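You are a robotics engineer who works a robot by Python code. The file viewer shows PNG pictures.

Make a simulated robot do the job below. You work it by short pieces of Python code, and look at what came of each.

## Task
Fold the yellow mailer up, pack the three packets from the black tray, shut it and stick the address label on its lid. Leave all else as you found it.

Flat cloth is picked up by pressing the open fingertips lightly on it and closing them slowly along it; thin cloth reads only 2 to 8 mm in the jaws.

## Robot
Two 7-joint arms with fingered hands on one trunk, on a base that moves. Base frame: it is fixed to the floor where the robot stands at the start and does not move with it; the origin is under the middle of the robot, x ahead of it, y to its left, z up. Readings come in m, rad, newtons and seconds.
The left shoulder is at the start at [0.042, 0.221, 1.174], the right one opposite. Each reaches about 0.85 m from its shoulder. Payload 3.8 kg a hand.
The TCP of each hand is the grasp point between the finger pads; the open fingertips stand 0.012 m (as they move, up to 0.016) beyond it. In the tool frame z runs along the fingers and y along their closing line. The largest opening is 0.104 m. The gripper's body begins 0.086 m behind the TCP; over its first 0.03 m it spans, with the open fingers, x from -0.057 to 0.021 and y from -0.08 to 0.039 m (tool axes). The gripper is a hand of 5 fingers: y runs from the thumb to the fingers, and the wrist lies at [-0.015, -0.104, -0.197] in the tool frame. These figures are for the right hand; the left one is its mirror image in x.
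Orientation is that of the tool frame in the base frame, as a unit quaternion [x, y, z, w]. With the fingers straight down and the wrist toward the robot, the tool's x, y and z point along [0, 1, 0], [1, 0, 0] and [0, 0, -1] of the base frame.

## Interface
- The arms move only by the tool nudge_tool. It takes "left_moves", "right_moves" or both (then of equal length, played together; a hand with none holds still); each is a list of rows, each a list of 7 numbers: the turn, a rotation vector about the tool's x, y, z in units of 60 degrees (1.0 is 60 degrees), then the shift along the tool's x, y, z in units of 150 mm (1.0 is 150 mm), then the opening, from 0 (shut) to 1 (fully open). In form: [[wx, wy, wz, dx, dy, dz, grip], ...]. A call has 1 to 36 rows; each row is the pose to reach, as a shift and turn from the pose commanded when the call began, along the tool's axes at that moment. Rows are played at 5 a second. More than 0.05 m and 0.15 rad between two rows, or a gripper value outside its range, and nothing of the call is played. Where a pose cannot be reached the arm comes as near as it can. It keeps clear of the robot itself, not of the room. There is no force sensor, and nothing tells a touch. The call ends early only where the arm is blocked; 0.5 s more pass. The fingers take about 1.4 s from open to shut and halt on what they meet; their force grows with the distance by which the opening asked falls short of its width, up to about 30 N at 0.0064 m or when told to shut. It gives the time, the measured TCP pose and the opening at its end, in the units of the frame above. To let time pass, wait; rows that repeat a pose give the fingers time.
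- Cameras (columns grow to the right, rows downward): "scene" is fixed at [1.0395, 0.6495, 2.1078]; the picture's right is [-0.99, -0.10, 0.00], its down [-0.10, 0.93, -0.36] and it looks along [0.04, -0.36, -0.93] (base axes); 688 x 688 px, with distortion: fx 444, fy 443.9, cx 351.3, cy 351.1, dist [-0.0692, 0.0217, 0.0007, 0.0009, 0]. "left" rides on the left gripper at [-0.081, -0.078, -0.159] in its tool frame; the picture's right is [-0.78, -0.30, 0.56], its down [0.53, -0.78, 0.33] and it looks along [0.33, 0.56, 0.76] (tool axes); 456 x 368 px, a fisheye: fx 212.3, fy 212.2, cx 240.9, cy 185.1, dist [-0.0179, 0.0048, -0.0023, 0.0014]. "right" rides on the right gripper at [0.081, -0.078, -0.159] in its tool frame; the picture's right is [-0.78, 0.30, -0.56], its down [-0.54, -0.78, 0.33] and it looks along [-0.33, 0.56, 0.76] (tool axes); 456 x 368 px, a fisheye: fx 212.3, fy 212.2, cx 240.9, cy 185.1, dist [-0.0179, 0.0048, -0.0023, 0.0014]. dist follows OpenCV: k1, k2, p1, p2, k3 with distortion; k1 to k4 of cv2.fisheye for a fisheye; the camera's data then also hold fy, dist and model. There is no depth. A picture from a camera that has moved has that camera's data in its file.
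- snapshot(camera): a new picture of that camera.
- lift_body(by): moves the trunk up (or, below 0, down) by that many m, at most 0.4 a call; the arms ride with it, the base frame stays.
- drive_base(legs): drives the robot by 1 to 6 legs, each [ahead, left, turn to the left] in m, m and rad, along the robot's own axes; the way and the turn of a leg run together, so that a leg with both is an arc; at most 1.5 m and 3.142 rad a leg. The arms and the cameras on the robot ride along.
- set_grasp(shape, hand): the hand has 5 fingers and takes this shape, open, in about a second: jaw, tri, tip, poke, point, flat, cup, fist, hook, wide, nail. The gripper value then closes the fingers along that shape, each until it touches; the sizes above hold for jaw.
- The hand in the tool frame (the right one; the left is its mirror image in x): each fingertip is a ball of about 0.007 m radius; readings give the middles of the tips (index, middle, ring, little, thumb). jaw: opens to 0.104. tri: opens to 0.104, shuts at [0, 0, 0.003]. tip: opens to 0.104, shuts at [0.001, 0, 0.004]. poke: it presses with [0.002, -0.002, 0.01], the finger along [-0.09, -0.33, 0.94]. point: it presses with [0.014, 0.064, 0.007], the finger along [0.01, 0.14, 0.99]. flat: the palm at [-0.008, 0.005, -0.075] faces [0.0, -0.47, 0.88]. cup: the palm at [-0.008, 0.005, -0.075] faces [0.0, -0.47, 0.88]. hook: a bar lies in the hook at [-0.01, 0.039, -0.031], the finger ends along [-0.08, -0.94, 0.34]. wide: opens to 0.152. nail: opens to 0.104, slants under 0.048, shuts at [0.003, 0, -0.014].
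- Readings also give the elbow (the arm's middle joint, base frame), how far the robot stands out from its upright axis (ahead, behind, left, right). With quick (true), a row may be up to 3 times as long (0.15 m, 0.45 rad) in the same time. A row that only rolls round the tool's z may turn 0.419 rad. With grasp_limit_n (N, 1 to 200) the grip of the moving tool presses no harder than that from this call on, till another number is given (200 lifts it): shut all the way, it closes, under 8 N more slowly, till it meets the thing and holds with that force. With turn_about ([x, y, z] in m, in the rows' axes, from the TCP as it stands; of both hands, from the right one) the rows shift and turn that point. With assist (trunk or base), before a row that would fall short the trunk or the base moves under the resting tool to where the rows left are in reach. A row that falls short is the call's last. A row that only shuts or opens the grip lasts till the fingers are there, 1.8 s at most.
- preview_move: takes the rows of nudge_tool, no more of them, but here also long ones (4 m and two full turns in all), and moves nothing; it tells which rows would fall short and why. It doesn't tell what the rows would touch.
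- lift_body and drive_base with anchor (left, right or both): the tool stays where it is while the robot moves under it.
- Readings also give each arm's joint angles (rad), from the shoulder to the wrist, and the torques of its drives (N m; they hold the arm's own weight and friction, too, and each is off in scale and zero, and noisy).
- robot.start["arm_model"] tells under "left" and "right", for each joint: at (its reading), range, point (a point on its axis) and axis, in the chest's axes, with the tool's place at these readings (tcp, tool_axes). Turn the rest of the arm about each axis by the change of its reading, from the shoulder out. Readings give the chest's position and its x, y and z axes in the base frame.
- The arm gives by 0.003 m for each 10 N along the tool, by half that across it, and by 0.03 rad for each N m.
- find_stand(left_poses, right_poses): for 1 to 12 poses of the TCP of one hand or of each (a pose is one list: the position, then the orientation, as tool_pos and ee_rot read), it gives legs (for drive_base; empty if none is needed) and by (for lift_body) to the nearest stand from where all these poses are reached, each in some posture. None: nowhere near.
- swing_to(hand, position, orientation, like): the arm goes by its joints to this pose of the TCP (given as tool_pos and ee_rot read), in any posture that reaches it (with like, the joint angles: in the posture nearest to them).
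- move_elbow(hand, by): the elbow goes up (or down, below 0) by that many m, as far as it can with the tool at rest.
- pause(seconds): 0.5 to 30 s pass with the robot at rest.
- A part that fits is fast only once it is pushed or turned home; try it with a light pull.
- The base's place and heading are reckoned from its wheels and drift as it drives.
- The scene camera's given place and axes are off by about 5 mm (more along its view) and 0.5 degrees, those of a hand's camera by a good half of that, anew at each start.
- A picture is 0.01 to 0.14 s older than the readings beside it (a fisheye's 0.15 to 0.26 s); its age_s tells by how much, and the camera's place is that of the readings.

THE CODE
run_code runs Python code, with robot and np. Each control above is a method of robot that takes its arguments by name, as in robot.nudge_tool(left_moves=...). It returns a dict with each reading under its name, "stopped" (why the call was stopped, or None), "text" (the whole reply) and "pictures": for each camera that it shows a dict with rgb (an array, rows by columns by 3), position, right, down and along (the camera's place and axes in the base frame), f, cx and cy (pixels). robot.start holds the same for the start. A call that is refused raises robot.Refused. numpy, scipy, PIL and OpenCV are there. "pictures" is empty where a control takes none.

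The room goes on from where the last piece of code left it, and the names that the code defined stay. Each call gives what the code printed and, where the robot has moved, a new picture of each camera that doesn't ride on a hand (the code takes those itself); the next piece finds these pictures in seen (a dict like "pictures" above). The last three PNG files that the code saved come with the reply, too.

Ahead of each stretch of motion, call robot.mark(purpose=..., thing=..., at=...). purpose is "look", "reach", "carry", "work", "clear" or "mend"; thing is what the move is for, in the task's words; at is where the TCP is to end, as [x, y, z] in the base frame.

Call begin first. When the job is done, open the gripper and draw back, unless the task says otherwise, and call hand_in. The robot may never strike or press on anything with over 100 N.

Request:
begin()

```text
The code runs in /workdir/runs/start0.
t: 0.0
left_tool_pos: [0.5151, 0.3234, 1.1316]
left_ee_rot: [0.707, 0.707, 0.0, -0.001]
left_gripper_width: 0.1039
left_shape: jaw
left_fingertips: [[-0.0064, 0.0579, 0.0026], [0.0114, 0.0589, 0.0033], [0.0279, 0.0604, 0.0005], [0.043, 0.0572, -0.0192], [-0.0001, -0.0588, 0.0023]]
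left_joint angles: [1.025, 0.771, -0.15, 1.873, 0.855, -1.937, 0.339]
left_joint torques: [12.37, 5.03, 4.71, 2.4, -0.17, 0.78, 0.02]
left_elbow: [0.2267, 0.4217, 1.0655]
right_tool_pos: [0.4585, -0.0839, 1.1543]
right_ee_rot: [0.708, 0.707, 0.0, 0.0]
right_gripper_width: 0.1036
right_shape: jaw
right_fingertips: [[0.0059, 0.0577, 0.003], [-0.0111, 0.0591, 0.0041], [-0.0276, 0.059, -0.0001], [-0.0431, 0.057, -0.0194], [-0.0007, -0.0593, 0.0026]]
right_joint angles: [1.787, 0.695, -1.126, 2.026, 1.229, -1.812, 1.199]
right_joint torques: [13.92, -0.55, 6.75, -0.96, -0.69, 0.29, -0.05]
right_elbow: [0.2815, -0.3845, 1.2095]
trunk travel left (down, up): [-0.25, 0.206]
robot x, y, heading: [0.0022, -0.0024, -0.004]
stands out: [0.591, 0.316, 0.498, 0.457]
chest position: [0.0024, 0.0006, 1.1781]
chest axes: [[0.9936, 0.0, -0.113], [0.0, 1.0, -0.0001], [0.113, 0.0, 0.9936]]
at 0 s; pictures: scene
```

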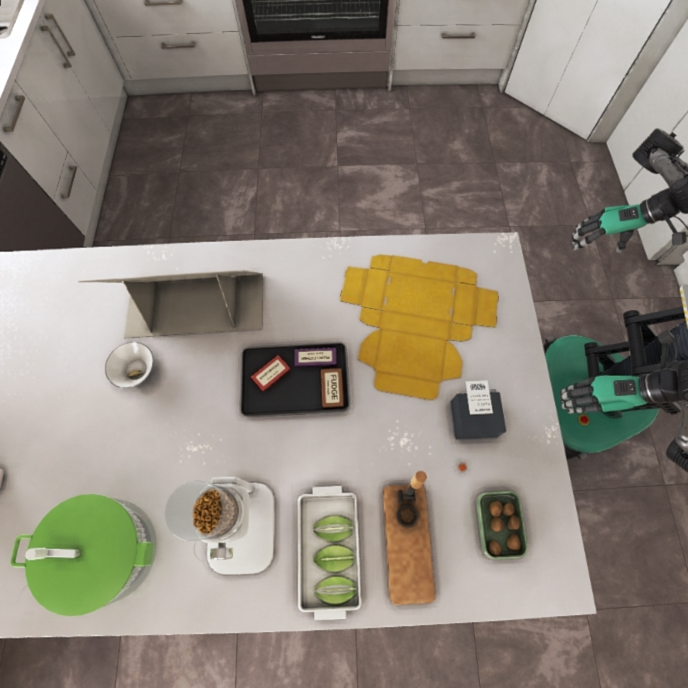

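```python
import cv2, os
from PIL import Image
print(robot.start.keys())
print(robot.start['text'])
print(robot.start['arm_model'])
for k,v in robot.start['pictures'].items():
    print(k,{a:b for a,b in v.items() if a!='rgb'})
s=robot.snapshot(camera='scene')
print(s.keys())
im=s['pictures']['scene']['rgb']
def crop(im,x0,y0,x1,y1,k,name):
    c=cv2.resize(im[y0:y1,x0:x1],None,fx=k,fy=k,interpolation=cv2.INTER_CUBIC)
    Image.fromarray(c).save(name)
crop(im,320,235,530,455,5,'a.png')
l=robot.snapshot(camera='left')['pictures']['left']
r=robot.snapshot(camera='right')['pictures']['right']
crop(l['rgb'],0,0,456,368,2,'l.png');crop(r['rgb'],0,0,456,368,2,'r.png')
print({a:b for a,b in l.items() if a!='rgb'})
print([m for m in dir(robot) if not m.startswith('_')])
```

```text
dict_keys(['stopped', 'text', 't', 'left_tool_pos', 'left_ee_rot', 'left_gripper_width', 'left_shape', 'left_fingertips', 'left_joint angles', 'left_joint torques', 'left_elbow', 'right_tool_pos', 'right_ee_rot', 'right_gripper_width', 'right_shape', 'right_fingertips', 'right_joint angles', 'right_joint torques', 'right_elbow', 'trunk travel left (down, up)', 'robot x, y, heading', 'stands out', 'chest position', 'chest axes', 'pictures', 'arm_model'])
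t: 0.0
left_tool_pos: [0.5151, 0.3234, 1.1316]
left_ee_rot: [0.707, 0.707, 0.0, -0.001]
left_gripper_width: 0.1039
left_shape: jaw
left_fingertips: [[-0.0064, 0.0579, 0.0026], [0.0114, 0.0589, 0.0033], [0.0279, 0.0604, 0.0005], [0.043, 0.0572, -0.0192], [-0.0001, -0.0588, 0.0023]]
left_joint angles: [1.025, 0.771, -0.15, 1.873, 0.855, -1.937, 0.339]
left_joint torques: [12.37, 5.03, 4.71, 2.4, -0.17, 0.78, 0.02]
left_elbow: [0.2267, 0.4217, 1.0655]
right_tool_pos: [0.4585, -0.0839, 1.1543]
right_ee_rot: [0.708, 0.707, 0.0, 0.0]
right_gripper_width: 0.1036
right_shape: jaw
right_fingertips: [[0.0059, 0.0577, 0.003], [-0.0111, 0.0591, 0.0041], [-0.0276, 0.059, -0.0001], [-0.0431, 0.057, -0.0194], [-0.0007, -0.0593, 0.0026]]
right_joint angles: [1.787, 0.695, -1.126, 2.026, 1.229, -1.812, 1.199]
right_joint torques: [13.92, -0.55, 6.75, -0.96, -0.69, 0.29, -0.05]
right_elbow: [0.2815, -0.3845, 1.2095]
trunk travel left (down, up): [-0.25, 0.206]
robot x, y, heading: [0.0022, -0.0024, -0.004]
stands out: [0.591, 0.316, 0.498, 0.457]
chest position: [0.0024, 0.0006, 1.1781]
chest axes: [[0.9936, 0.0, -0.113], [0.0, 1.0, -0.0001], [0.113, 0.0, 0.9936]]
{'left': {'at': [1.02521, 0.77178, -0.14975, 1.87361, 0.85539, -1.93766, 0.33877], 'range': [[-1.15192, 2.96706], [-0.40143, 2.56563], [-2.56563, 2.56563], [0.03491, 2.51327], [-2.86234, 2.86234], [-2.00713, 2.00713], [-3.00197, 3.00197]], 'point': [[0.0397, 0.152, 0.0002], [0.0397, 0.221, 0.0002], [0.0933, 0.2821, -0.0323], [0.2364, 0.4216, -0.0849], [0.3001, 0.4078, 0.0025], [0.3875, 0.3386, 0.1957], [0.4254, 0.3386, 0.1558]], 'axis': [[0.0, -1.0, 0.0], [0.5188, 0.0, 0.8549], [-0.6126, -0.6975, 0.3717], [0.5122, -0.7086, -0.4854], [-0.3919, 0.3101, -0.8662], [-0.241, -0.9432, -0.2286], [-0.6882, -0.0001, 0.7256]], 'slides': [False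, False, False, False, False, False, False], 'tcp': [0.5136, 0.3236, 0.0115], 'tool_axes': [[-0.0001, 1.0, 0.0], [0.9936, 0.0001, 0.1129], [0.1129, 0.0, -0.9936]]}, 'right': {'at': [1.78687, 0.69394, -1.12644, 2.02615, 1.22854, -1.81113, 1.19887], 'range': [[-1.15192, 2.96706], [-0.40143, 2.56563], [-2.56563, 2.56563], [0.03491, 2.51327], [-2.86234, 2.86234], [-2.00713, 2.00713], [-3.00197, 3.00197]], 'point': [[0.0397, -0.1521, 0.0002], [0.0397, -0.2212, 0.0002], [0.1055, -0.2772, 0.0147], [0.2729, -0.3874, 0.0645], [0.3088, -0.3004, 0.1196], [0.3296, -0.0986, 0.2123], [0.3675, -0.0987, 0.1724]], 'axis': [[0.0, -1.0, 0.0], [0.2146, 0.0, -0.9767], [0.7509, -0.6395, 0.165], [-0.4623, -0.3305, 0.8228], [0.0935, 0.9046, 0.4159], [0.6754, -0.3645, 0.641], [0.6882, -0.0007, -0.7255]], 'slides': [False, False, False, False, False, False, False], 'tcp': [0.4557, -0.0838, 0.0282], 'tool_axes': [[0.0014, 1.0, 0.0003], [0.9936, -0.0014, 0.113], [0.113, 0.0002, -0.9936]]}}
scene {'position': array([1.0395, 0.6495, 2.1078]), 'right': array([-0.9947, -0.103 ,  0.    ]), 'down': array([-0.0961,  0.9278, -0.3606]), 'along': array([ 0.0371, -0.3586, -0.9327]), 'f': 444.0, 'cx': 351.3, 'cy': 351.1, 'fy': 443.9, 'dist': array([-0.0692,  0.0217,  0.0007,  0.0009,  0.    ]), 'model': 'radial', 'age_s': 0.043}
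right {'position': array([ 0.3818, -0.0031,  1.3129]), 'right': array([ 0.2947, -0.7769,  0.5563]), 'down': array([-0.7779, -0.5332, -0.3325]), 'along': array([ 0.555 , -0.3348, -0.7615]), 'f': 212.3, 'cx': 240.9, 'cy': 185.1, 'fy': 212.2, 'dist': array([-0.0179,  0.0048, -0.0023,  0.0014]), 'model': 'fisheye', 'age_s': 0.185}
left {'position': array([0.4365, 0.2444, 1.2909]), 'right': array([-0.297 , -0.7751, -0.5577]), 'down': array([-0.7764,  0.5361, -0.3314]), 'along': array([ 0.5559,  0.3345, -0.7609]), 'f': 212.3, 'cx': 240.9, 'cy': 185.1, 'fy': 212.2, 'dist': array([-0.0179,  0.0048, -0.0023,  0.0014]), 'model': 'fisheye', 'age_s': 0.221}
dict_keys(['stopped', 'text', 'taken', 'pictures'])
{'position': array([0.4365, 0.2444, 1.2909]), 'right': array([-0.297 , -0.7751, -0.5577]), 'down': array([-0.7764,  0.5361, -0.3314]), 'along': array([ 0.5559,  0.3345, -0.7609]), 'f': 212.3, 'cx': 240.9, 'cy': 185.1, 'fy': 212.2, 'dist': array([-0.0179,  0.0048, -0.0023,  0.0014]), 'model': 'fisheye', 'age_s': 0.221}
['Refused', 'start']
at 0 s; pictures: a.png, l.png, r.png
```

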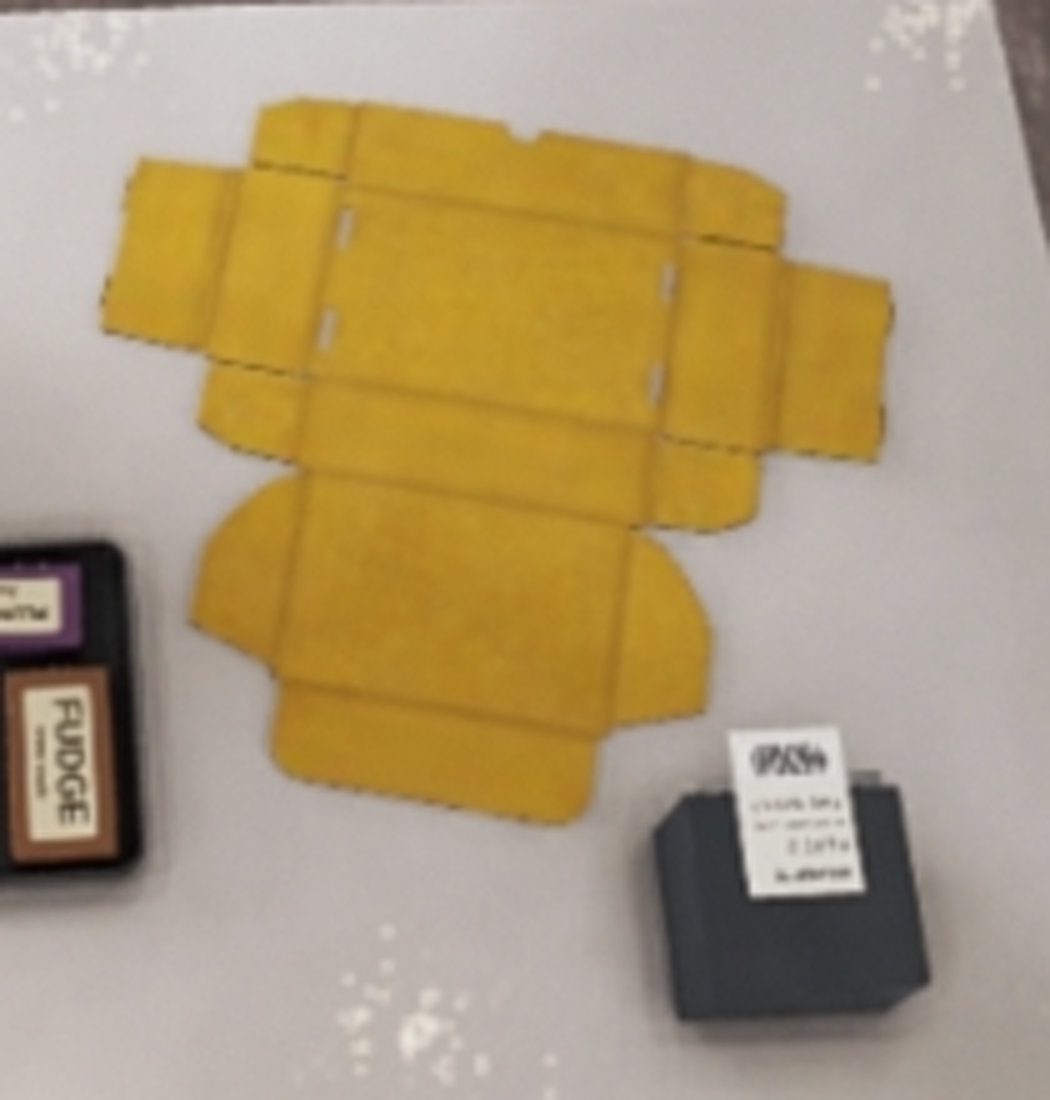

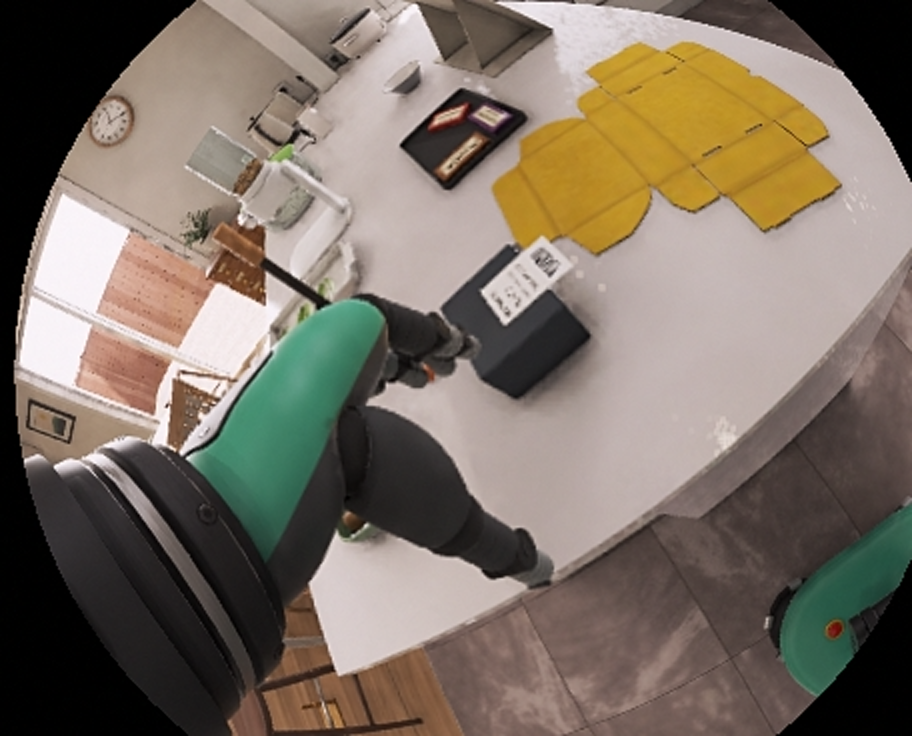

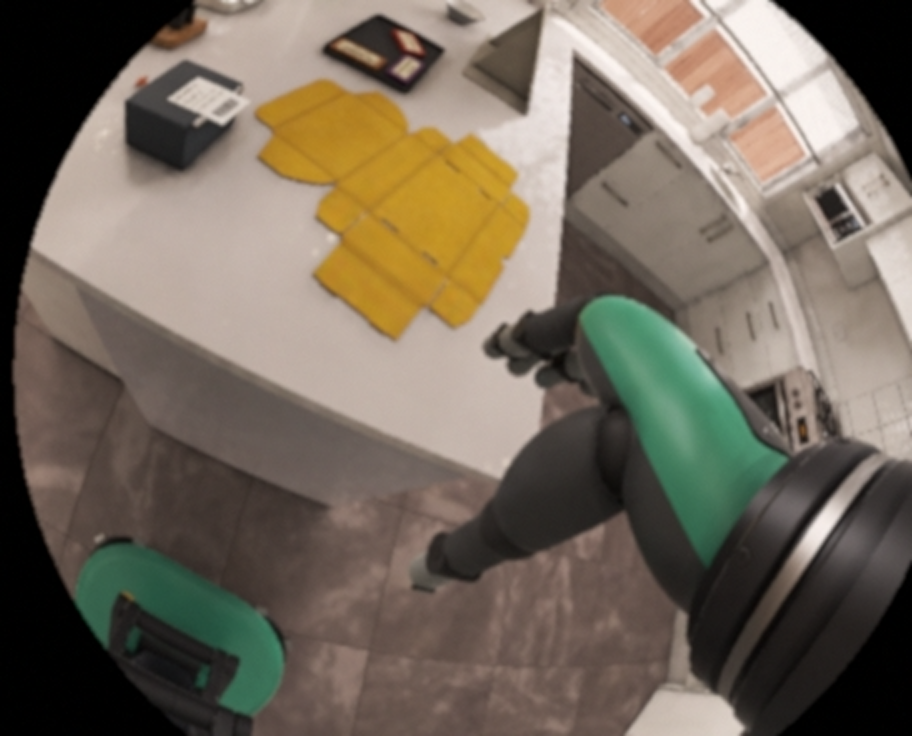

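```python
from scipy.spatial.transform import Rotation as Rot
from scipy.optimize import least_squares
np.set_printoptions(precision=4,suppress=True,linewidth=160)
def K(c): return np.array([[c['f'],0,c['cx']],[0,c['fy'],c['cy']],[0,0,1.]])
def Rc(c):
    M=np.stack([c['right'],c['down'],c['along']],1); u,_,vt=np.linalg.svd(M); return u@vt
def ray(c,uv):
    p=np.array(uv,float).reshape(-1,1,2)
    if c['model']=='fisheye':
        x=(p[:,0,0]-c['cx'])/c['f']; y=(p[:,0,1]-c['cy'])/c['fy']; td=np.hypot(x,y); k=c['dist']; t=td.copy()
        for _ in range(20): t=td/(1+k[0]*t**2+k[1]*t**4+k[2]*t**6+k[3]*t**8)
        d=np.stack([np.sin(t)*x/np.maximum(td,1e-9),np.sin(t)*y/np.maximum(td,1e-9),np.cos(t)],1)
    else:
        n=cv2.undistortPoints(p,K(c),np.array(c['dist']))[:,0]; d=np.c_[n,np.ones(len(n))]
    d=d@Rc(c).T
    return d/np.linalg.norm(d,axis=1,keepdims=True)
def proj(c,P):
    P=np.array(P,float).reshape(-1,3); q=(P-c['position'])@Rc(c)
    if c['model']=='fisheye':
        r=np.hypot(q[:,0],q[:,1]); t=np.arctan2(r,q[:,2]); k=c['dist']
        td=t*(1+k[0]*t**2+k[1]*t**4+k[2]*t**6+k[3]*t**8)
        return np.stack([c['cx']+c['f']*td*q[:,0]/np.maximum(r,1e-9),c['cy']+c['fy']*td*q[:,1]/np.maximum(r,1e-9)],1)
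    x=q[:,0]/q[:,2];y=q[:,1]/q[:,2];k1,k2,p1,p2,k3=c['dist'];r2=x*x+y*y;f=1+k1*r2+k2*r2**2+k3*r2**3
    return np.stack([c['cx']+c['f']*(x*f+2*p1*x*y+p2*(r2+2*x*x)),c['cy']+c['fy']*(y*f+p1*(r2+2*y*y)+2*p2*x*y)],1)
def onz(c,uv,z):
    d=ray(c,uv); t=(z-c['position'][2])/d[:,2]; return c['position']+d*t[:,None]
def tri(obs):
    A=np.zeros((3,3));b=np.zeros(3)
    for c,uv in obs:
        d=ray(c,uv)[0];M=np.eye(3)-np.outer(d,d);A+=M;b+=M@c['position']
    P=np.linalg.solve(A,b)
    return P,[float(np.linalg.norm(proj(c,P)[0]-uv)) for c,uv in obs]
def snap(cam,n=1):
    ps=[robot.snapshot(camera=cam)['pictures'][cam] for _ in range(n)]
    c=dict(ps[-1]); c['rgb']=np.mean([p['rgb'].astype(float) for p in ps],0).round().astype(np.uint8); return c
def ortho(c,x0,x1,y0,y1,z,res=0.0005):
    # picture: up = +x, left = +y
    xs=np.arange(x1,x0,-res); ys=np.arange(y1,y0,-res)
    X,Y=np.meshgrid(xs,ys,indexing='ij')
    uv=proj(c,np.stack([X.ravel(),Y.ravel(),np.full(X.size,z)],1)).reshape(X.shape+(2,)).astype(np.float32)
    return cv2.remap(c['rgb'],uv[...,0],uv[...,1],cv2.INTER_CUBIC)
S0=snap('scene',6);L0=snap('left',6);R0=snap('right',6)
def sc(u,v): return np.array([320+(u+.5)/5-.5,235+(v+.5)/5-.5])
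def h2(u,v): return np.array([(u+.5)/2-.5,(v+.5)/2-.5])
for name,a,b,c in [('innerR front',(890,283),(840,186),(396,338)),('innerR back',(876,461),(766,231),(314,273)),('slot1',(669,281),(753,128),(431,257)),('slot2',(655,384),(712,151),(391,226)),('dust',(706,712),(598,254),(258,157)),('notch',(527,141),(750,76),(503,258)),('label',(838,727),(573,265),(222,126)),('label2',(728,730),(543,236),(250,102)),('label3',(865,891),(504,325),(168,98))]:
    print(name,tri([(S0,sc(*a)),(L0,h2(*b)),(R0,h2(*c))]))
```

```text
innerR front (array([ 0.6538, -0.0677,  0.8953]), [1.3792264856387255, 1.4483182315979273, 0.25061445665202076])
innerR back (array([0.6645, 0.0555, 0.8949]), [1.510084695949622, 2.223706441972415, 0.5100128043904285])
slot1 (array([ 0.793 , -0.0531,  0.8988]), [1.6875822108274485, 1.576534519621003, 0.30175612327009255])
slot2 (array([0.8006, 0.0175, 0.8955]), [1.6985106389475475, 1.5778048761704744, 0.5149505254658664])
dust (array([0.7672, 0.227 , 0.8962]), [1.1866000512240702, 1.6480435599065486, 0.26435320585380173])
notch (array([ 0.8851, -0.1473,  0.8976]), [2.0263902760085313, 0.9813786729371422, 0.9979146944695172])
label (array([0.7116, 0.2559, 0.9695]), [0.43982258329686735, 1.4905080336471095, 0.953456408001478])
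label2 (array([0.7708, 0.2642, 0.9698]), [0.3178797570142763, 1.0579123374798098, 0.7687379110011843])
label3 (array([0.6988, 0.3462, 0.9729]), [0.41633180762110905, 1.1093198459879743, 0.5113422903460215])
at 0 s; pictures: none, as the robot has not moved
```

```python
def grid(o,x0,x1,y0,y1,res,step=0.05):
    o=o.copy()
    for x in np.arange(np.ceil(x0/step)*step,x1,step):
        r=int(round((x1-x)/res)); cv2.line(o,(0,r),(12,r),(255,0,0),1); cv2.putText(o,'%.2f'%x,(14,r+4),0,0.4,(255,0,0),1)
        for y in np.arange(np.ceil(y0/step)*step,y1,step):
            cc=int(round((y1-y)/res)); cv2.circle(o,(cc,r),1,(255,0,0),-1)
    for y in np.arange(np.ceil(y0/step)*step,y1,step):
        cc=int(round((y1-y)/res)); cv2.line(o,(cc,0),(cc,12),(255,0,0),1); cv2.putText(o,'%.2f'%y,(cc-15,24),0,0.4,(255,0,0),1)
    return o
B=(0.53,1.43,-0.3,0.55)
Image.fromarray(grid(ortho(S0,*B,0.896,0.0008),*B,0.0008)).save('a.png')
B=(0.6,1.15,-0.22,0.33)
Image.fromarray(grid(ortho(L0,*B,0.896,0.0005),*B,0.0005)).save('l.png')
Image.fromarray(grid(ortho(S0,*B,0.896,0.0005),*B,0.0005)).save('r.png')
```

```text
at 0 s; pictures: a.png, l.png, r.png
```

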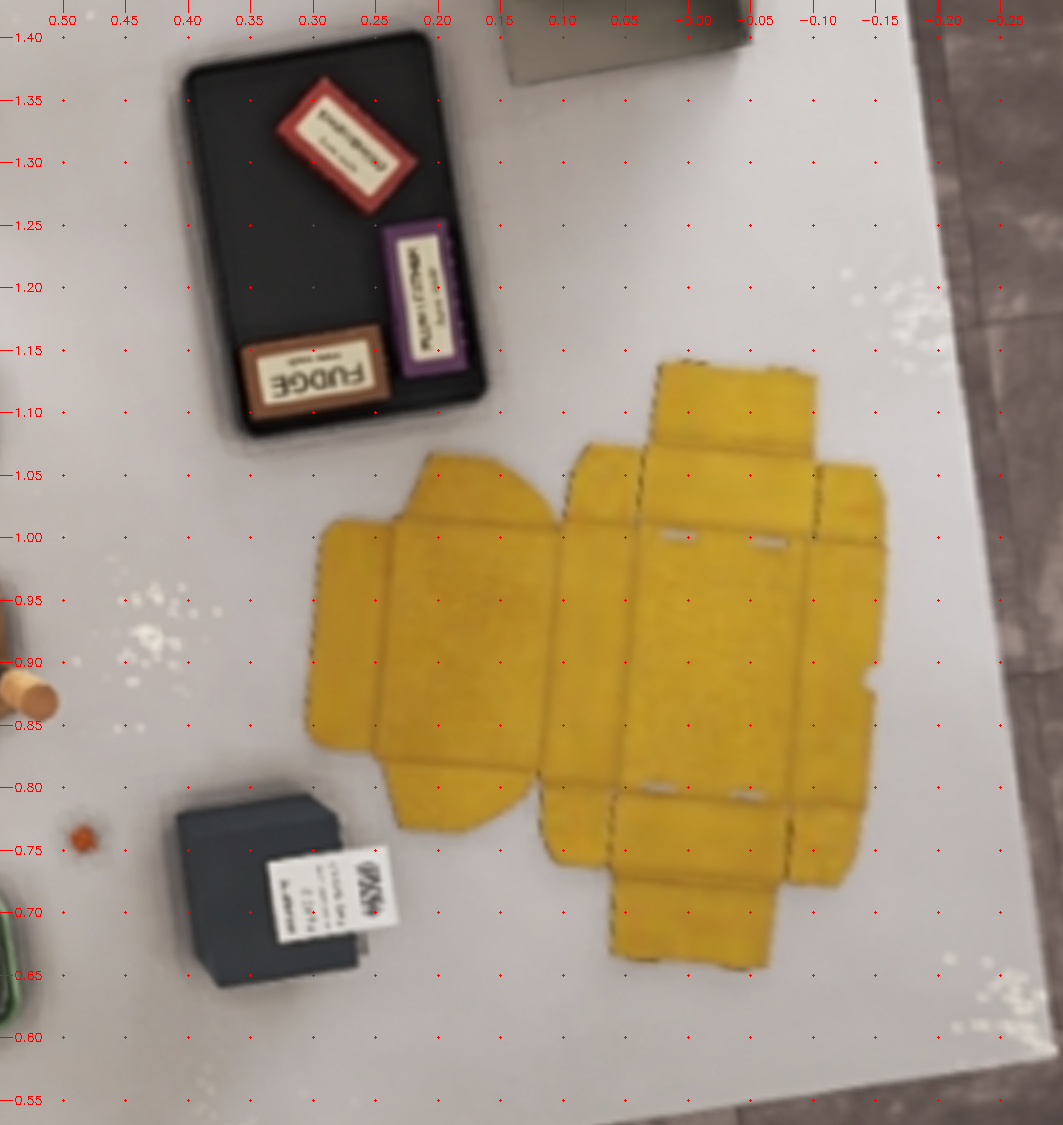

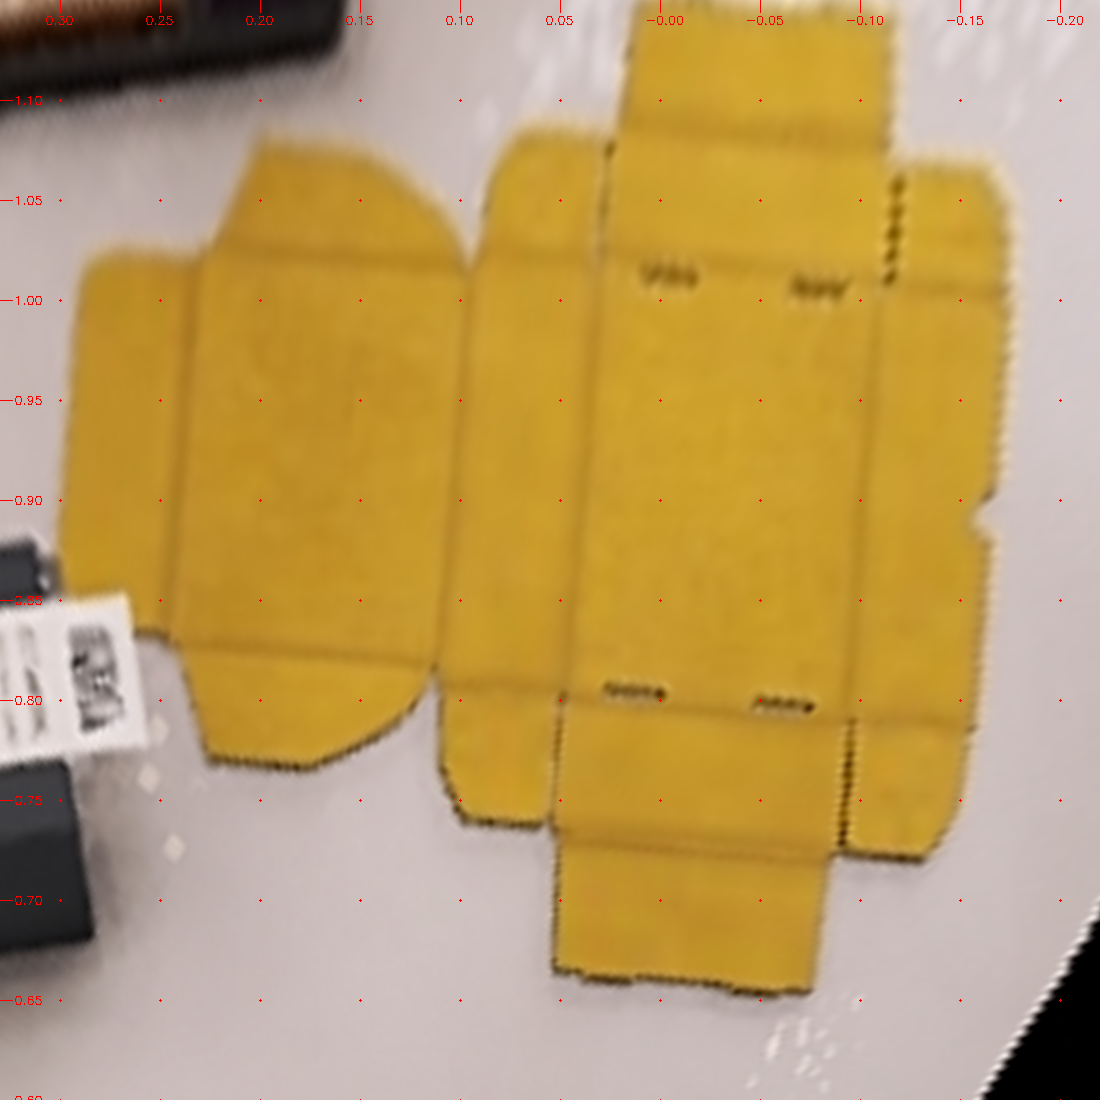

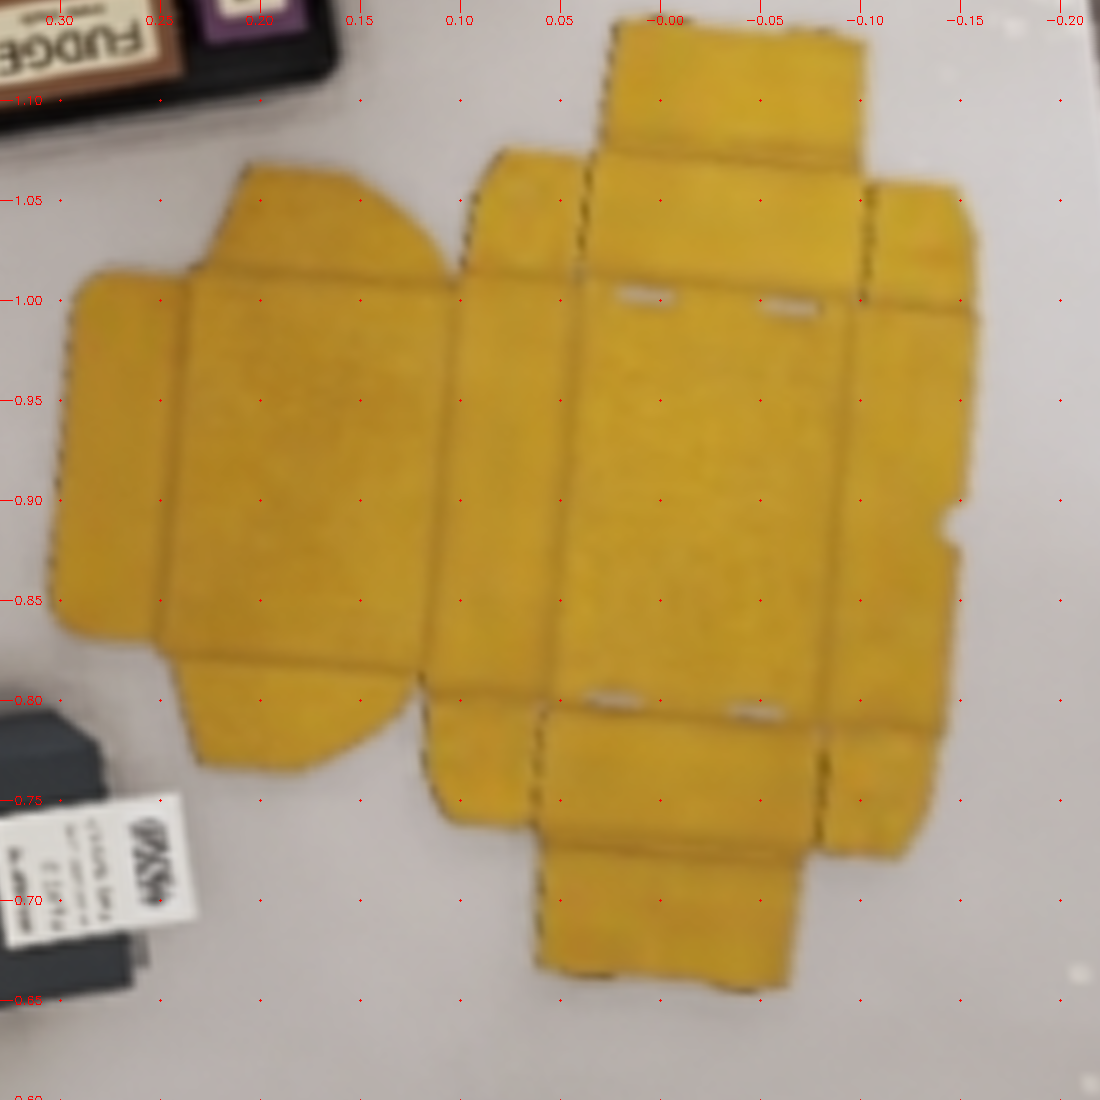

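```python
print('floor',onz(S0,[(125,95),(390,88),(500,88),(505,95),(605,143),(640,215),(95,243),(547,345),(548,400),(575,452),(655,430),(580,335)],0.0))
print('table',onz(S0,[(518,232),(0,252),(250,242),(596,613),(545,355)],0.895))
print('island from right cam',onz(R0,[h2(147,421),h2(330,503),h2(240,468)],0.0))
crop(S0['rgb'],530,110,688,480,3,'a.png')
Bf=(-0.7,2.0,-2.2,0.6)
Image.fromarray(grid(ortho(S0,*Bf,0.0,0.003),*Bf,0.003,0.25)).save('r.png')
def quat(yv,zv):
    z=np.array(zv,float);z/=np.linalg.norm(z);y=np.array(yv,float);y-=z*(y@z);y/=np.linalg.norm(y)
    return Rot.from_matrix(np.stack([np.cross(y,z),y,z],1)).as_quat()
def pose(p,yv,zv): return [float(a) for a in list(p)+list(quat(yv,zv))]
dn=[0,0,-1]
r=robot.find_stand(left_poses=[pose([0.79,-0.02,0.91],[1,0,0],dn),pose([0.65,-0.02,0.91],[1,0,0],dn),pose([0.9,-0.02,0.91],[.5,1,0],dn)],right_poses=[pose([1.0,-0.03,0.91],[-1,0,0],dn),pose([1.14,-0.03,0.91],[-1,0,0],dn),pose([0.9,-0.16,0.91],[0,1,0],dn)])
print(r)
```

```text
floor [[ 2.869  -1.8817  0.    ]
 [ 1.0602 -2.1007  0.    ]
 [ 0.3093 -2.1927  0.    ]
 [ 0.2775 -2.1272  0.    ]
 [-0.3602 -1.7686  0.    ]
 [-0.5035 -1.2085  0.    ]
 [ 2.669  -0.6762  0.    ]
 [ 0.1189 -0.2994  0.    ]
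 [ 0.13   -0.0036  0.    ]
 [ 0.0119  0.2412  0.    ]
 [-0.3972  0.0972  0.    ]
 [-0.061  -0.3752  0.    ]]
table [[ 0.5814 -0.2956  0.895 ]
 [ 2.2984 -0.0509  0.895 ]
 [ 1.4564 -0.163   0.895 ]
 [ 0.4194  0.8071  0.895 ]
 [ 0.5177  0.1364  0.895 ]]
island from right cam [[ 0.5053  0.3606  0.    ]
 [ 0.5938 -0.2587  0.    ]
 [ 0.5475  0.0369  0.    ]]
{'stopped': None, 'text': 'legs: [[1.05, -0.525, 0.0], [0.0, 0.0, 1.571]]\nby: -0.1', 'legs': [[1.05, -0.525, 0.0], [0.0, 0.0, 1.571]], 'by': -0.1, 'pictures': {}}
at 0 s; pictures: scene, a.png, r.png
```

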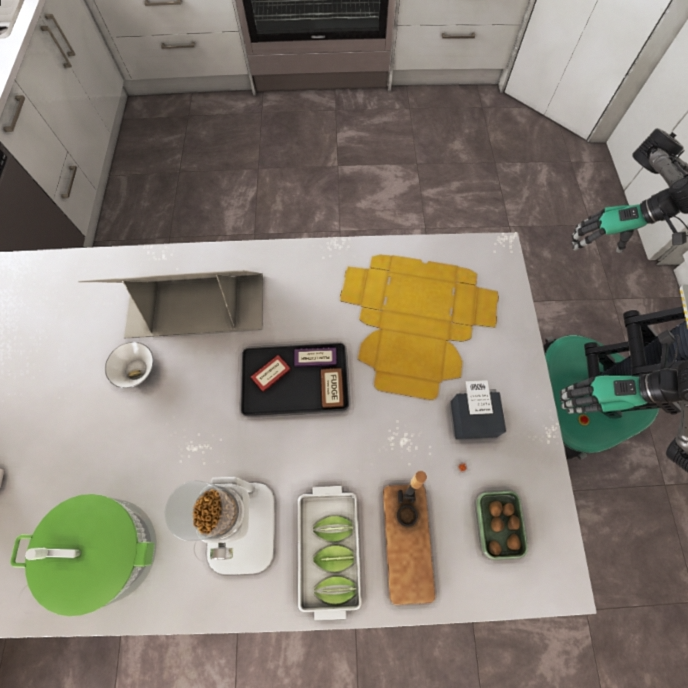

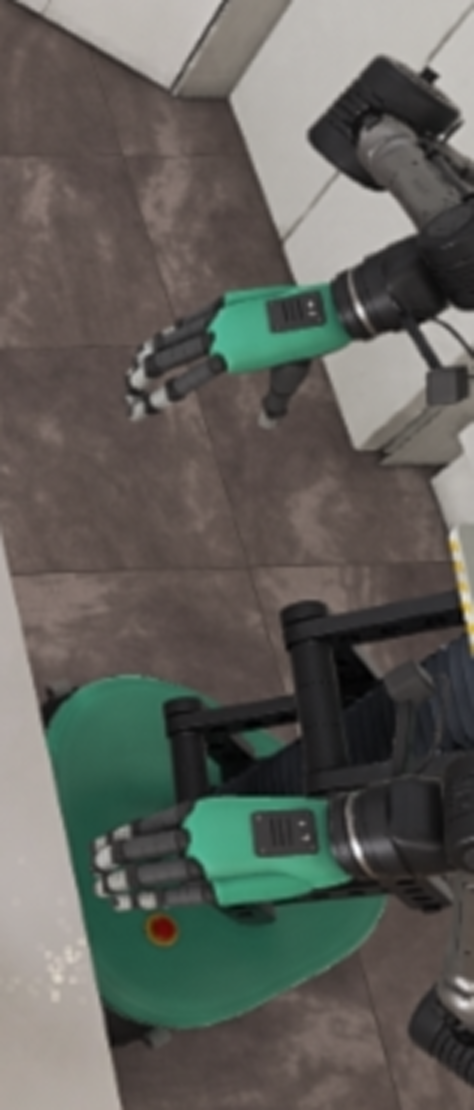

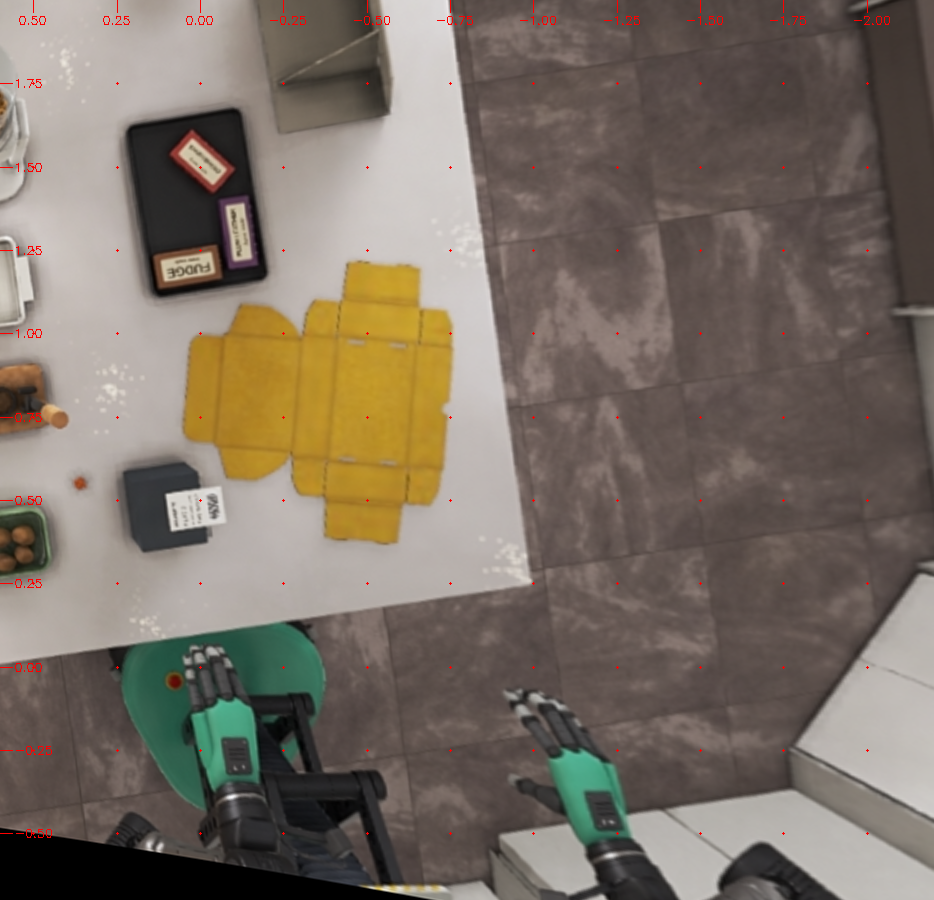

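```python
AM=robot.start['arm_model']
def fk(hand,q,pts=False):
    m=AM[hand];R=np.eye(3);t=np.zeros(3);P=[];A=[]
    for i in range(7):
        a=np.array(m['axis'][i]);a=a/np.linalg.norm(a);p=np.array(m['point'][i])
        P.append(R@p+t);A.append(R@a)
        th=q[i]-m['at'][i];Kx=np.array([[0,-a[2],a[1]],[a[2],0,-a[0]],[-a[1],a[0],0]])
        Ri=np.eye(3)+np.sin(th)*Kx+(1-np.cos(th))*Kx@Kx
        t=R@(p-Ri@p)+t;R=R@Ri
    T=R@np.array(m['tcp'])+t;Rt=R@np.array(m['tool_axes']).T
    return (T,Rt,np.array(P),np.array(A)) if pts else (T,Rt)
def ik(hand,p,R,q0,it=120):
    rg=np.array(AM[hand]['range']);q=np.array(q0,float);mid=rg.mean(1);half=(rg[:,1]-rg[:,0])/2
    for k in range(it):
        T,Rt,P,A=fk(hand,q,True)
        e=np.r_[p-T,0.2*Rot.from_matrix(R@Rt.T).as_rotvec()]
        J=np.r_[np.cross(A,T-P).T,0.2*A.T]
        Ji=J.T@np.linalg.inv(J@J.T+1e-4*np.eye(6))
        g=-((q-mid)/half)**5*0.15 if k<it-15 else np.zeros(7)
        dq=Ji@e+(np.eye(7)-Ji@J)@g
        q=np.clip(q+dq*min(1,0.3/max(1e-9,np.abs(dq).max())),rg[:,0],rg[:,1])
    return q,np.linalg.norm(e),np.min(np.minimum(q-rg[:,0],rg[:,1]-q))
def RM(yv,zv): return Rot.from_quat(quat(yv,zv)).as_matrix()
def ori(yaw,pitch=0,roll=0):
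    # yaw: heading of tool y (deg, 0=+x); pitch>0: wrist sinks, fingers rise; roll about the heading
    h=np.array([np.cos(np.radians(yaw)),np.sin(np.radians(yaw)),0]);R=RM(h,[0,0,-1])
    R=R@Rot.from_rotvec([-np.radians(pitch),0,0]).as_matrix()
    return Rot.from_rotvec(h*np.radians(roll)).as_matrix()@R
print(ori(90,45))
tests=[('left',[0.87,-0.02,0.905],ori(0)),('left',[0.79,-0.02,0.93],ori(-4)),('left',[0.68,-0.01,0.94],ori(-4,45)),('left',[0.68,-0.01,0.92],ori(-4,20)),('left',[0.74,0.26,0.97],ori(98,60)),('left',[0.9,-0.02,0.96],ori(86,0)),
('right',[1.0,-0.03,0.93],ori(176)),('right',[1.12,-0.03,0.94],ori(176,45)),('right',[1.12,-0.03,0.92],ori(176,20)),('right',[1.06,0.07,0.92],ori(176,30)),('right',[0.93,-0.14,0.93],ori(90,35)),('right',[0.93,-0.06,0.97],ori(90,0)),('right',[1.13,0.3,0.915],ori(8)),('right',[1.13,0.3,0.915],ori(188)),('right',[1.19,0.21,0.915],ori(98)),('right',[1.31,0.27,0.915],ori(140))]
for sx,sy,cz,pit in [(0.95,-0.56,1.178,.113),(0.95,-0.56,1.28,.05),(0.95,-0.56,1.36,.05),(0.92,-0.62,1.28,.05)]:
    Rch=Rot.from_euler('ZY',[np.pi/2,pit]).as_matrix();pc=np.array([sx,sy,cz]);print(sx,sy,cz)
    for h,p,R in tests:
        q,e,mg=ik(h,Rch.T@(np.array(p)-pc),Rch.T@R,AM['left']['at'])
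        print('  ',h,p,'e %.3f m %.2f'%(e,mg),np.round(q,2))
crop(L0['rgb'],160,130,300,310,6,'l.png');crop(R0['rgb'],180,130,320,310,6,'r.png')
```

```text
[[-1.      0.      0.    ]
 [ 0.      0.7071  0.7071]
 [ 0.      0.7071 -0.7071]]
0.95 -0.56 1.178
   left [0.87, -0.02, 0.905] e 0.000 m 0.67 [ 1.19  0.56 -1.02  1.35  1.63 -1.34 -0.96]
   left [0.79, -0.02, 0.93] e 0.000 m 0.56 [ 1.25  0.71 -1.03  1.32  1.78 -1.45 -1.14]
   left [0.68, -0.01, 0.94] e 0.000 m 0.01 [ 1.27  0.47 -0.36  0.2   1.85 -2.   -1.85]
   left [0.68, -0.01, 0.92] e 0.000 m 0.32 [ 1.13  0.72 -0.73  0.87  1.97 -1.69 -1.59]
   left [0.74, 0.26, 0.97] e 0.000 m 0.16 [ 0.95 -0.25  0.43  0.83 -0.46  0.11 -0.02]
   left [0.9, -0.02, 0.96] e 0.000 m 0.58 [ 1.42  0.6  -1.32  1.84  0.8  -1.43  1.12]
   right [1.0, -0.03, 0.93] e 0.000 m 0.70 [ 1.23  0.56 -1.04  1.45  1.59 -1.31 -0.77]
   right [1.12, -0.03, 0.94] e 0.000 m 0.46 [ 0.69  0.52 -0.19  1.21  1.97 -1.55 -1.39]
   right [1.12, -0.03, 0.92] e 0.000 m 0.60 [ 0.85  0.71 -0.55  1.37  1.83 -1.41 -1.21]
   right [1.06, 0.07, 0.92] e 0.000 m 0.50 [ 1.19  0.26 -0.45  0.55  1.68 -1.51 -1.54]
   right [0.93, -0.14, 0.93] e 0.000 m 0.27 [ 0.12  0.14 -0.93  2.25 -0.87 -1.3   0.83]
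   right [0.93, -0.06, 0.97] e 0.000 m 0.52 [ 1.65  0.43 -1.55  1.85  0.9  -1.49  1.44]
   right [1.13, 0.3, 0.915] e 0.155 m 0.30 [ 1.45 -0.06 -0.74  0.33 -0.04 -1.51  1.67]
   right [1.13, 0.3, 0.915] e 0.200 m 0.30 [ 1.47  0.16 -0.6   0.33  1.03 -1.52 -1.71]
   right [1.19, 0.21, 0.915] e 0.014 m 0.04 [ 1.55  0.1  -0.84  0.08  0.98 -0.85 -0.24]
   right [1.31, 0.27, 0.915] e 0.134 m 0.07 [ 1.53  0.28 -0.49  0.11  1.04 -1.16 -1.29]
0.95 -0.56 1.28
   left [0.87, -0.02, 0.905] e 0.000 m 0.74 [ 0.93  0.46 -0.93  1.2   1.48 -1.27 -1.13]
   left [0.79, -0.02, 0.93] e 0.000 m 0.63 [ 0.98  0.62 -0.93  1.2   1.63 -1.37 -1.29]
   left [0.68, -0.01, 0.94] e 0.032 m 0.00 [ 1.14  0.43 -0.18  0.03  1.58 -1.96 -2.1 ]
   left [0.68, -0.01, 0.92] e 0.000 m 0.32 [ 1.01  0.53 -0.62  0.53  1.76 -1.68 -1.86]
   left [0.74, 0.26, 0.97] e 0.019 m 0.00 [ 1.14 -0.06  1.42  0.03 -1.13  0.63 -0.26]
   left [0.9, -0.02, 0.96] e 0.000 m 0.62 [ 0.88  0.5  -1.05  1.76  0.43 -1.39  0.95]
   right [1.0, -0.03, 0.93] e 0.000 m 0.78 [ 0.94  0.48 -0.96  1.33  1.44 -1.23 -0.93]
   right [1.12, -0.03, 0.94] e 0.000 m 0.42 [ 0.63  0.43 -0.22  0.9   1.91 -1.59 -1.69]
   right [1.12, -0.03, 0.92] e 0.000 m 0.63 [ 0.67  0.59 -0.51  1.18  1.73 -1.38 -1.43]
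   right [1.06, 0.07, 0.92] e 0.018 m 0.37 [ 1.03  0.2  -0.36  0.41  1.58 -1.45 -1.76]
   right [0.93, -0.14, 0.93] e 0.000 m 0.49 [ 0.02  0.25 -0.97  2.02 -0.98 -1.14  1.16]
   right [0.93, -0.06, 0.97] e 0.000 m 0.47 [ 1.03  0.37 -1.27  1.78  0.43 -1.53  1.24]
   right [1.13, 0.3, 0.915] e 0.163 m 0.37 [ 1.22 -0.03 -0.71  0.42 -0.09 -1.4   1.74]
   right [1.13, 0.3, 0.915] e 0.215 m 0.30 [ 1.27  0.14 -0.63  0.33  1.05 -1.41 -1.77]
   right [1.19, 0.21, 0.915] e 0.039 m 0.30 [ 1.26  0.22 -1.16  0.33  1.18 -0.7  -0.08]
   right [1.31, 0.27, 0.915] e 0.159 m 0.30 [ 1.21  0.32 -0.53  0.33  1.1  -1.11 -1.25]
0.95 -0.56 1.36
   left [0.87, -0.02, 0.905] e 0.000 m 0.74 [ 0.83  0.34 -0.87  0.97  1.4  -1.2  -1.32]
   left [0.79, -0.02, 0.93] e 0.000 m 0.68 [ 0.86  0.49 -0.85  1.    1.52 -1.32 -1.46]
   left [0.68, -0.01, 0.94] e 0.060 m 0.11 [ 0.97  0.42 -0.21  0.15  1.66 -1.86 -2.15]
   left [0.68, -0.01, 0.92] e 0.021 m 0.02 [ 1.11  0.35 -0.37  0.05  1.4  -1.64 -2.18]
   left [0.74, 0.26, 0.97] e 0.076 m 0.16 [ 1.05 -0.24  1.34  0.36 -1.21  0.63 -0.02]
   left [0.9, -0.02, 0.96] e 0.000 m 0.75 [ 0.64  0.39 -0.92  1.63  0.23 -1.25  0.85]
   right [1.0, -0.03, 0.93] e 0.000 m 0.77 [ 0.82  0.37 -0.9   1.15  1.36 -1.16 -1.1 ]
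   right [1.12, -0.03, 0.94] e 0.002 m 0.16 [ 0.89  0.27 -0.07  0.19  1.6  -1.69 -2.11]
   right [1.12, -0.03, 0.92] e 0.000 m 0.64 [ 0.66  0.45 -0.47  0.91  1.64 -1.37 -1.66]
   right [1.06, 0.07, 0.92] e 0.049 m 0.00 [ 1.11  0.11 -0.3   0.03  1.53 -1.39 -2.04]
   right [0.93, -0.14, 0.93] e 0.000 m 0.65 [ 0.01  0.25 -0.99  1.78 -1.11 -1.03  1.4 ]
   right [0.93, -0.06, 0.97] e 0.000 m 0.59 [ 0.7   0.27 -1.08  1.66  0.13 -1.42  1.08]
   right [1.13, 0.3, 0.915] e 0.170 m 0.40 [ 1.09  0.   -0.68  0.46 -0.13 -1.22  1.8 ]
   right [1.13, 0.3, 0.915] e 0.236 m 0.31 [ 1.16  0.13 -0.66  0.35  1.07 -1.32 -1.81]
   right [1.19, 0.21, 0.915] e 0.086 m 0.35 [ 1.15  0.26 -1.54  0.38  1.53 -0.49 -0.03]
   right [1.31, 0.27, 0.915] e 0.189 m 0.30 [ 1.09  0.3  -0.57  0.33  1.16 -1.   -1.31]
0.92 -0.62 1.28
   left [0.87, -0.02, 0.905] e 0.000 m 0.57 [ 1.11  0.17 -0.91  0.67  1.46 -1.29 -1.33]
   left [0.79, -0.02, 0.93] e 0.000 m 0.59 [ 1.14  0.32 -0.91  0.71  1.55 -1.42 -1.46]
   left [0.68, -0.01, 0.94] e 0.053 m 0.29 [ 0.94  0.41 -0.19  0.48  1.72 -1.72 -1.86]
   left [0.68, -0.01, 0.92] e 0.031 m 0.33 [ 1.1   0.37 -0.39  0.38  1.45 -1.68 -1.87]
   left [0.74, 0.26, 0.97] e 0.108 m 0.11 [ 1.26 -0.29  1.52  0.4  -1.35  0.51 -0.08]
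   left [0.9, -0.02, 0.96] e 0.000 m 0.71 [ 1.    0.32 -1.08  1.44  0.46 -1.3   0.89]
   right [1.0, -0.03, 0.93] e 0.000 m 0.72 [ 1.06  0.34 -0.91  0.95  1.48 -1.29 -1.16]
   right [1.12, -0.03, 0.94] e 0.019 m 0.03 [ 1.13  0.31 -0.14  0.07  1.62 -1.74 -2.02]
   right [1.12, -0.03, 0.92] e 0.000 m 0.50 [ 0.97  0.41 -0.51  0.61  1.65 -1.5  -1.68]
   right [1.06, 0.07, 0.92] e 0.071 m 0.30 [ 1.1   0.2  -0.29  0.33  1.49 -1.47 -1.79]
   right [0.93, -0.14, 0.93] e 0.000 m 0.56 [ 0.13  0.3  -0.88  1.95 -0.82 -1.06  1.14]
   right [0.93, -0.06, 0.97] e 0.000 m 0.58 [ 1.02  0.37 -1.16  1.61  0.45 -1.42  1.07]
   right [1.13, 0.3, 0.915] e 0.215 m 0.30 [ 1.27 -0.   -0.73  0.33 -0.09 -1.33  1.69]
   right [1.13, 0.3, 0.915] e 0.268 m 0.30 [ 1.28  0.16 -0.64  0.33  1.01 -1.39 -1.81]
   right [1.19, 0.21, 0.915] e 0.117 m 0.30 [ 1.23  0.24 -1.24  0.33  1.24 -0.66 -0.09]
   right [1.31, 0.27, 0.915] e 0.201 m 0.13 [ 1.27  0.27 -0.66  0.16  1.36 -0.86 -1.39]
at 0 s; pictures: l.png, r.png
```

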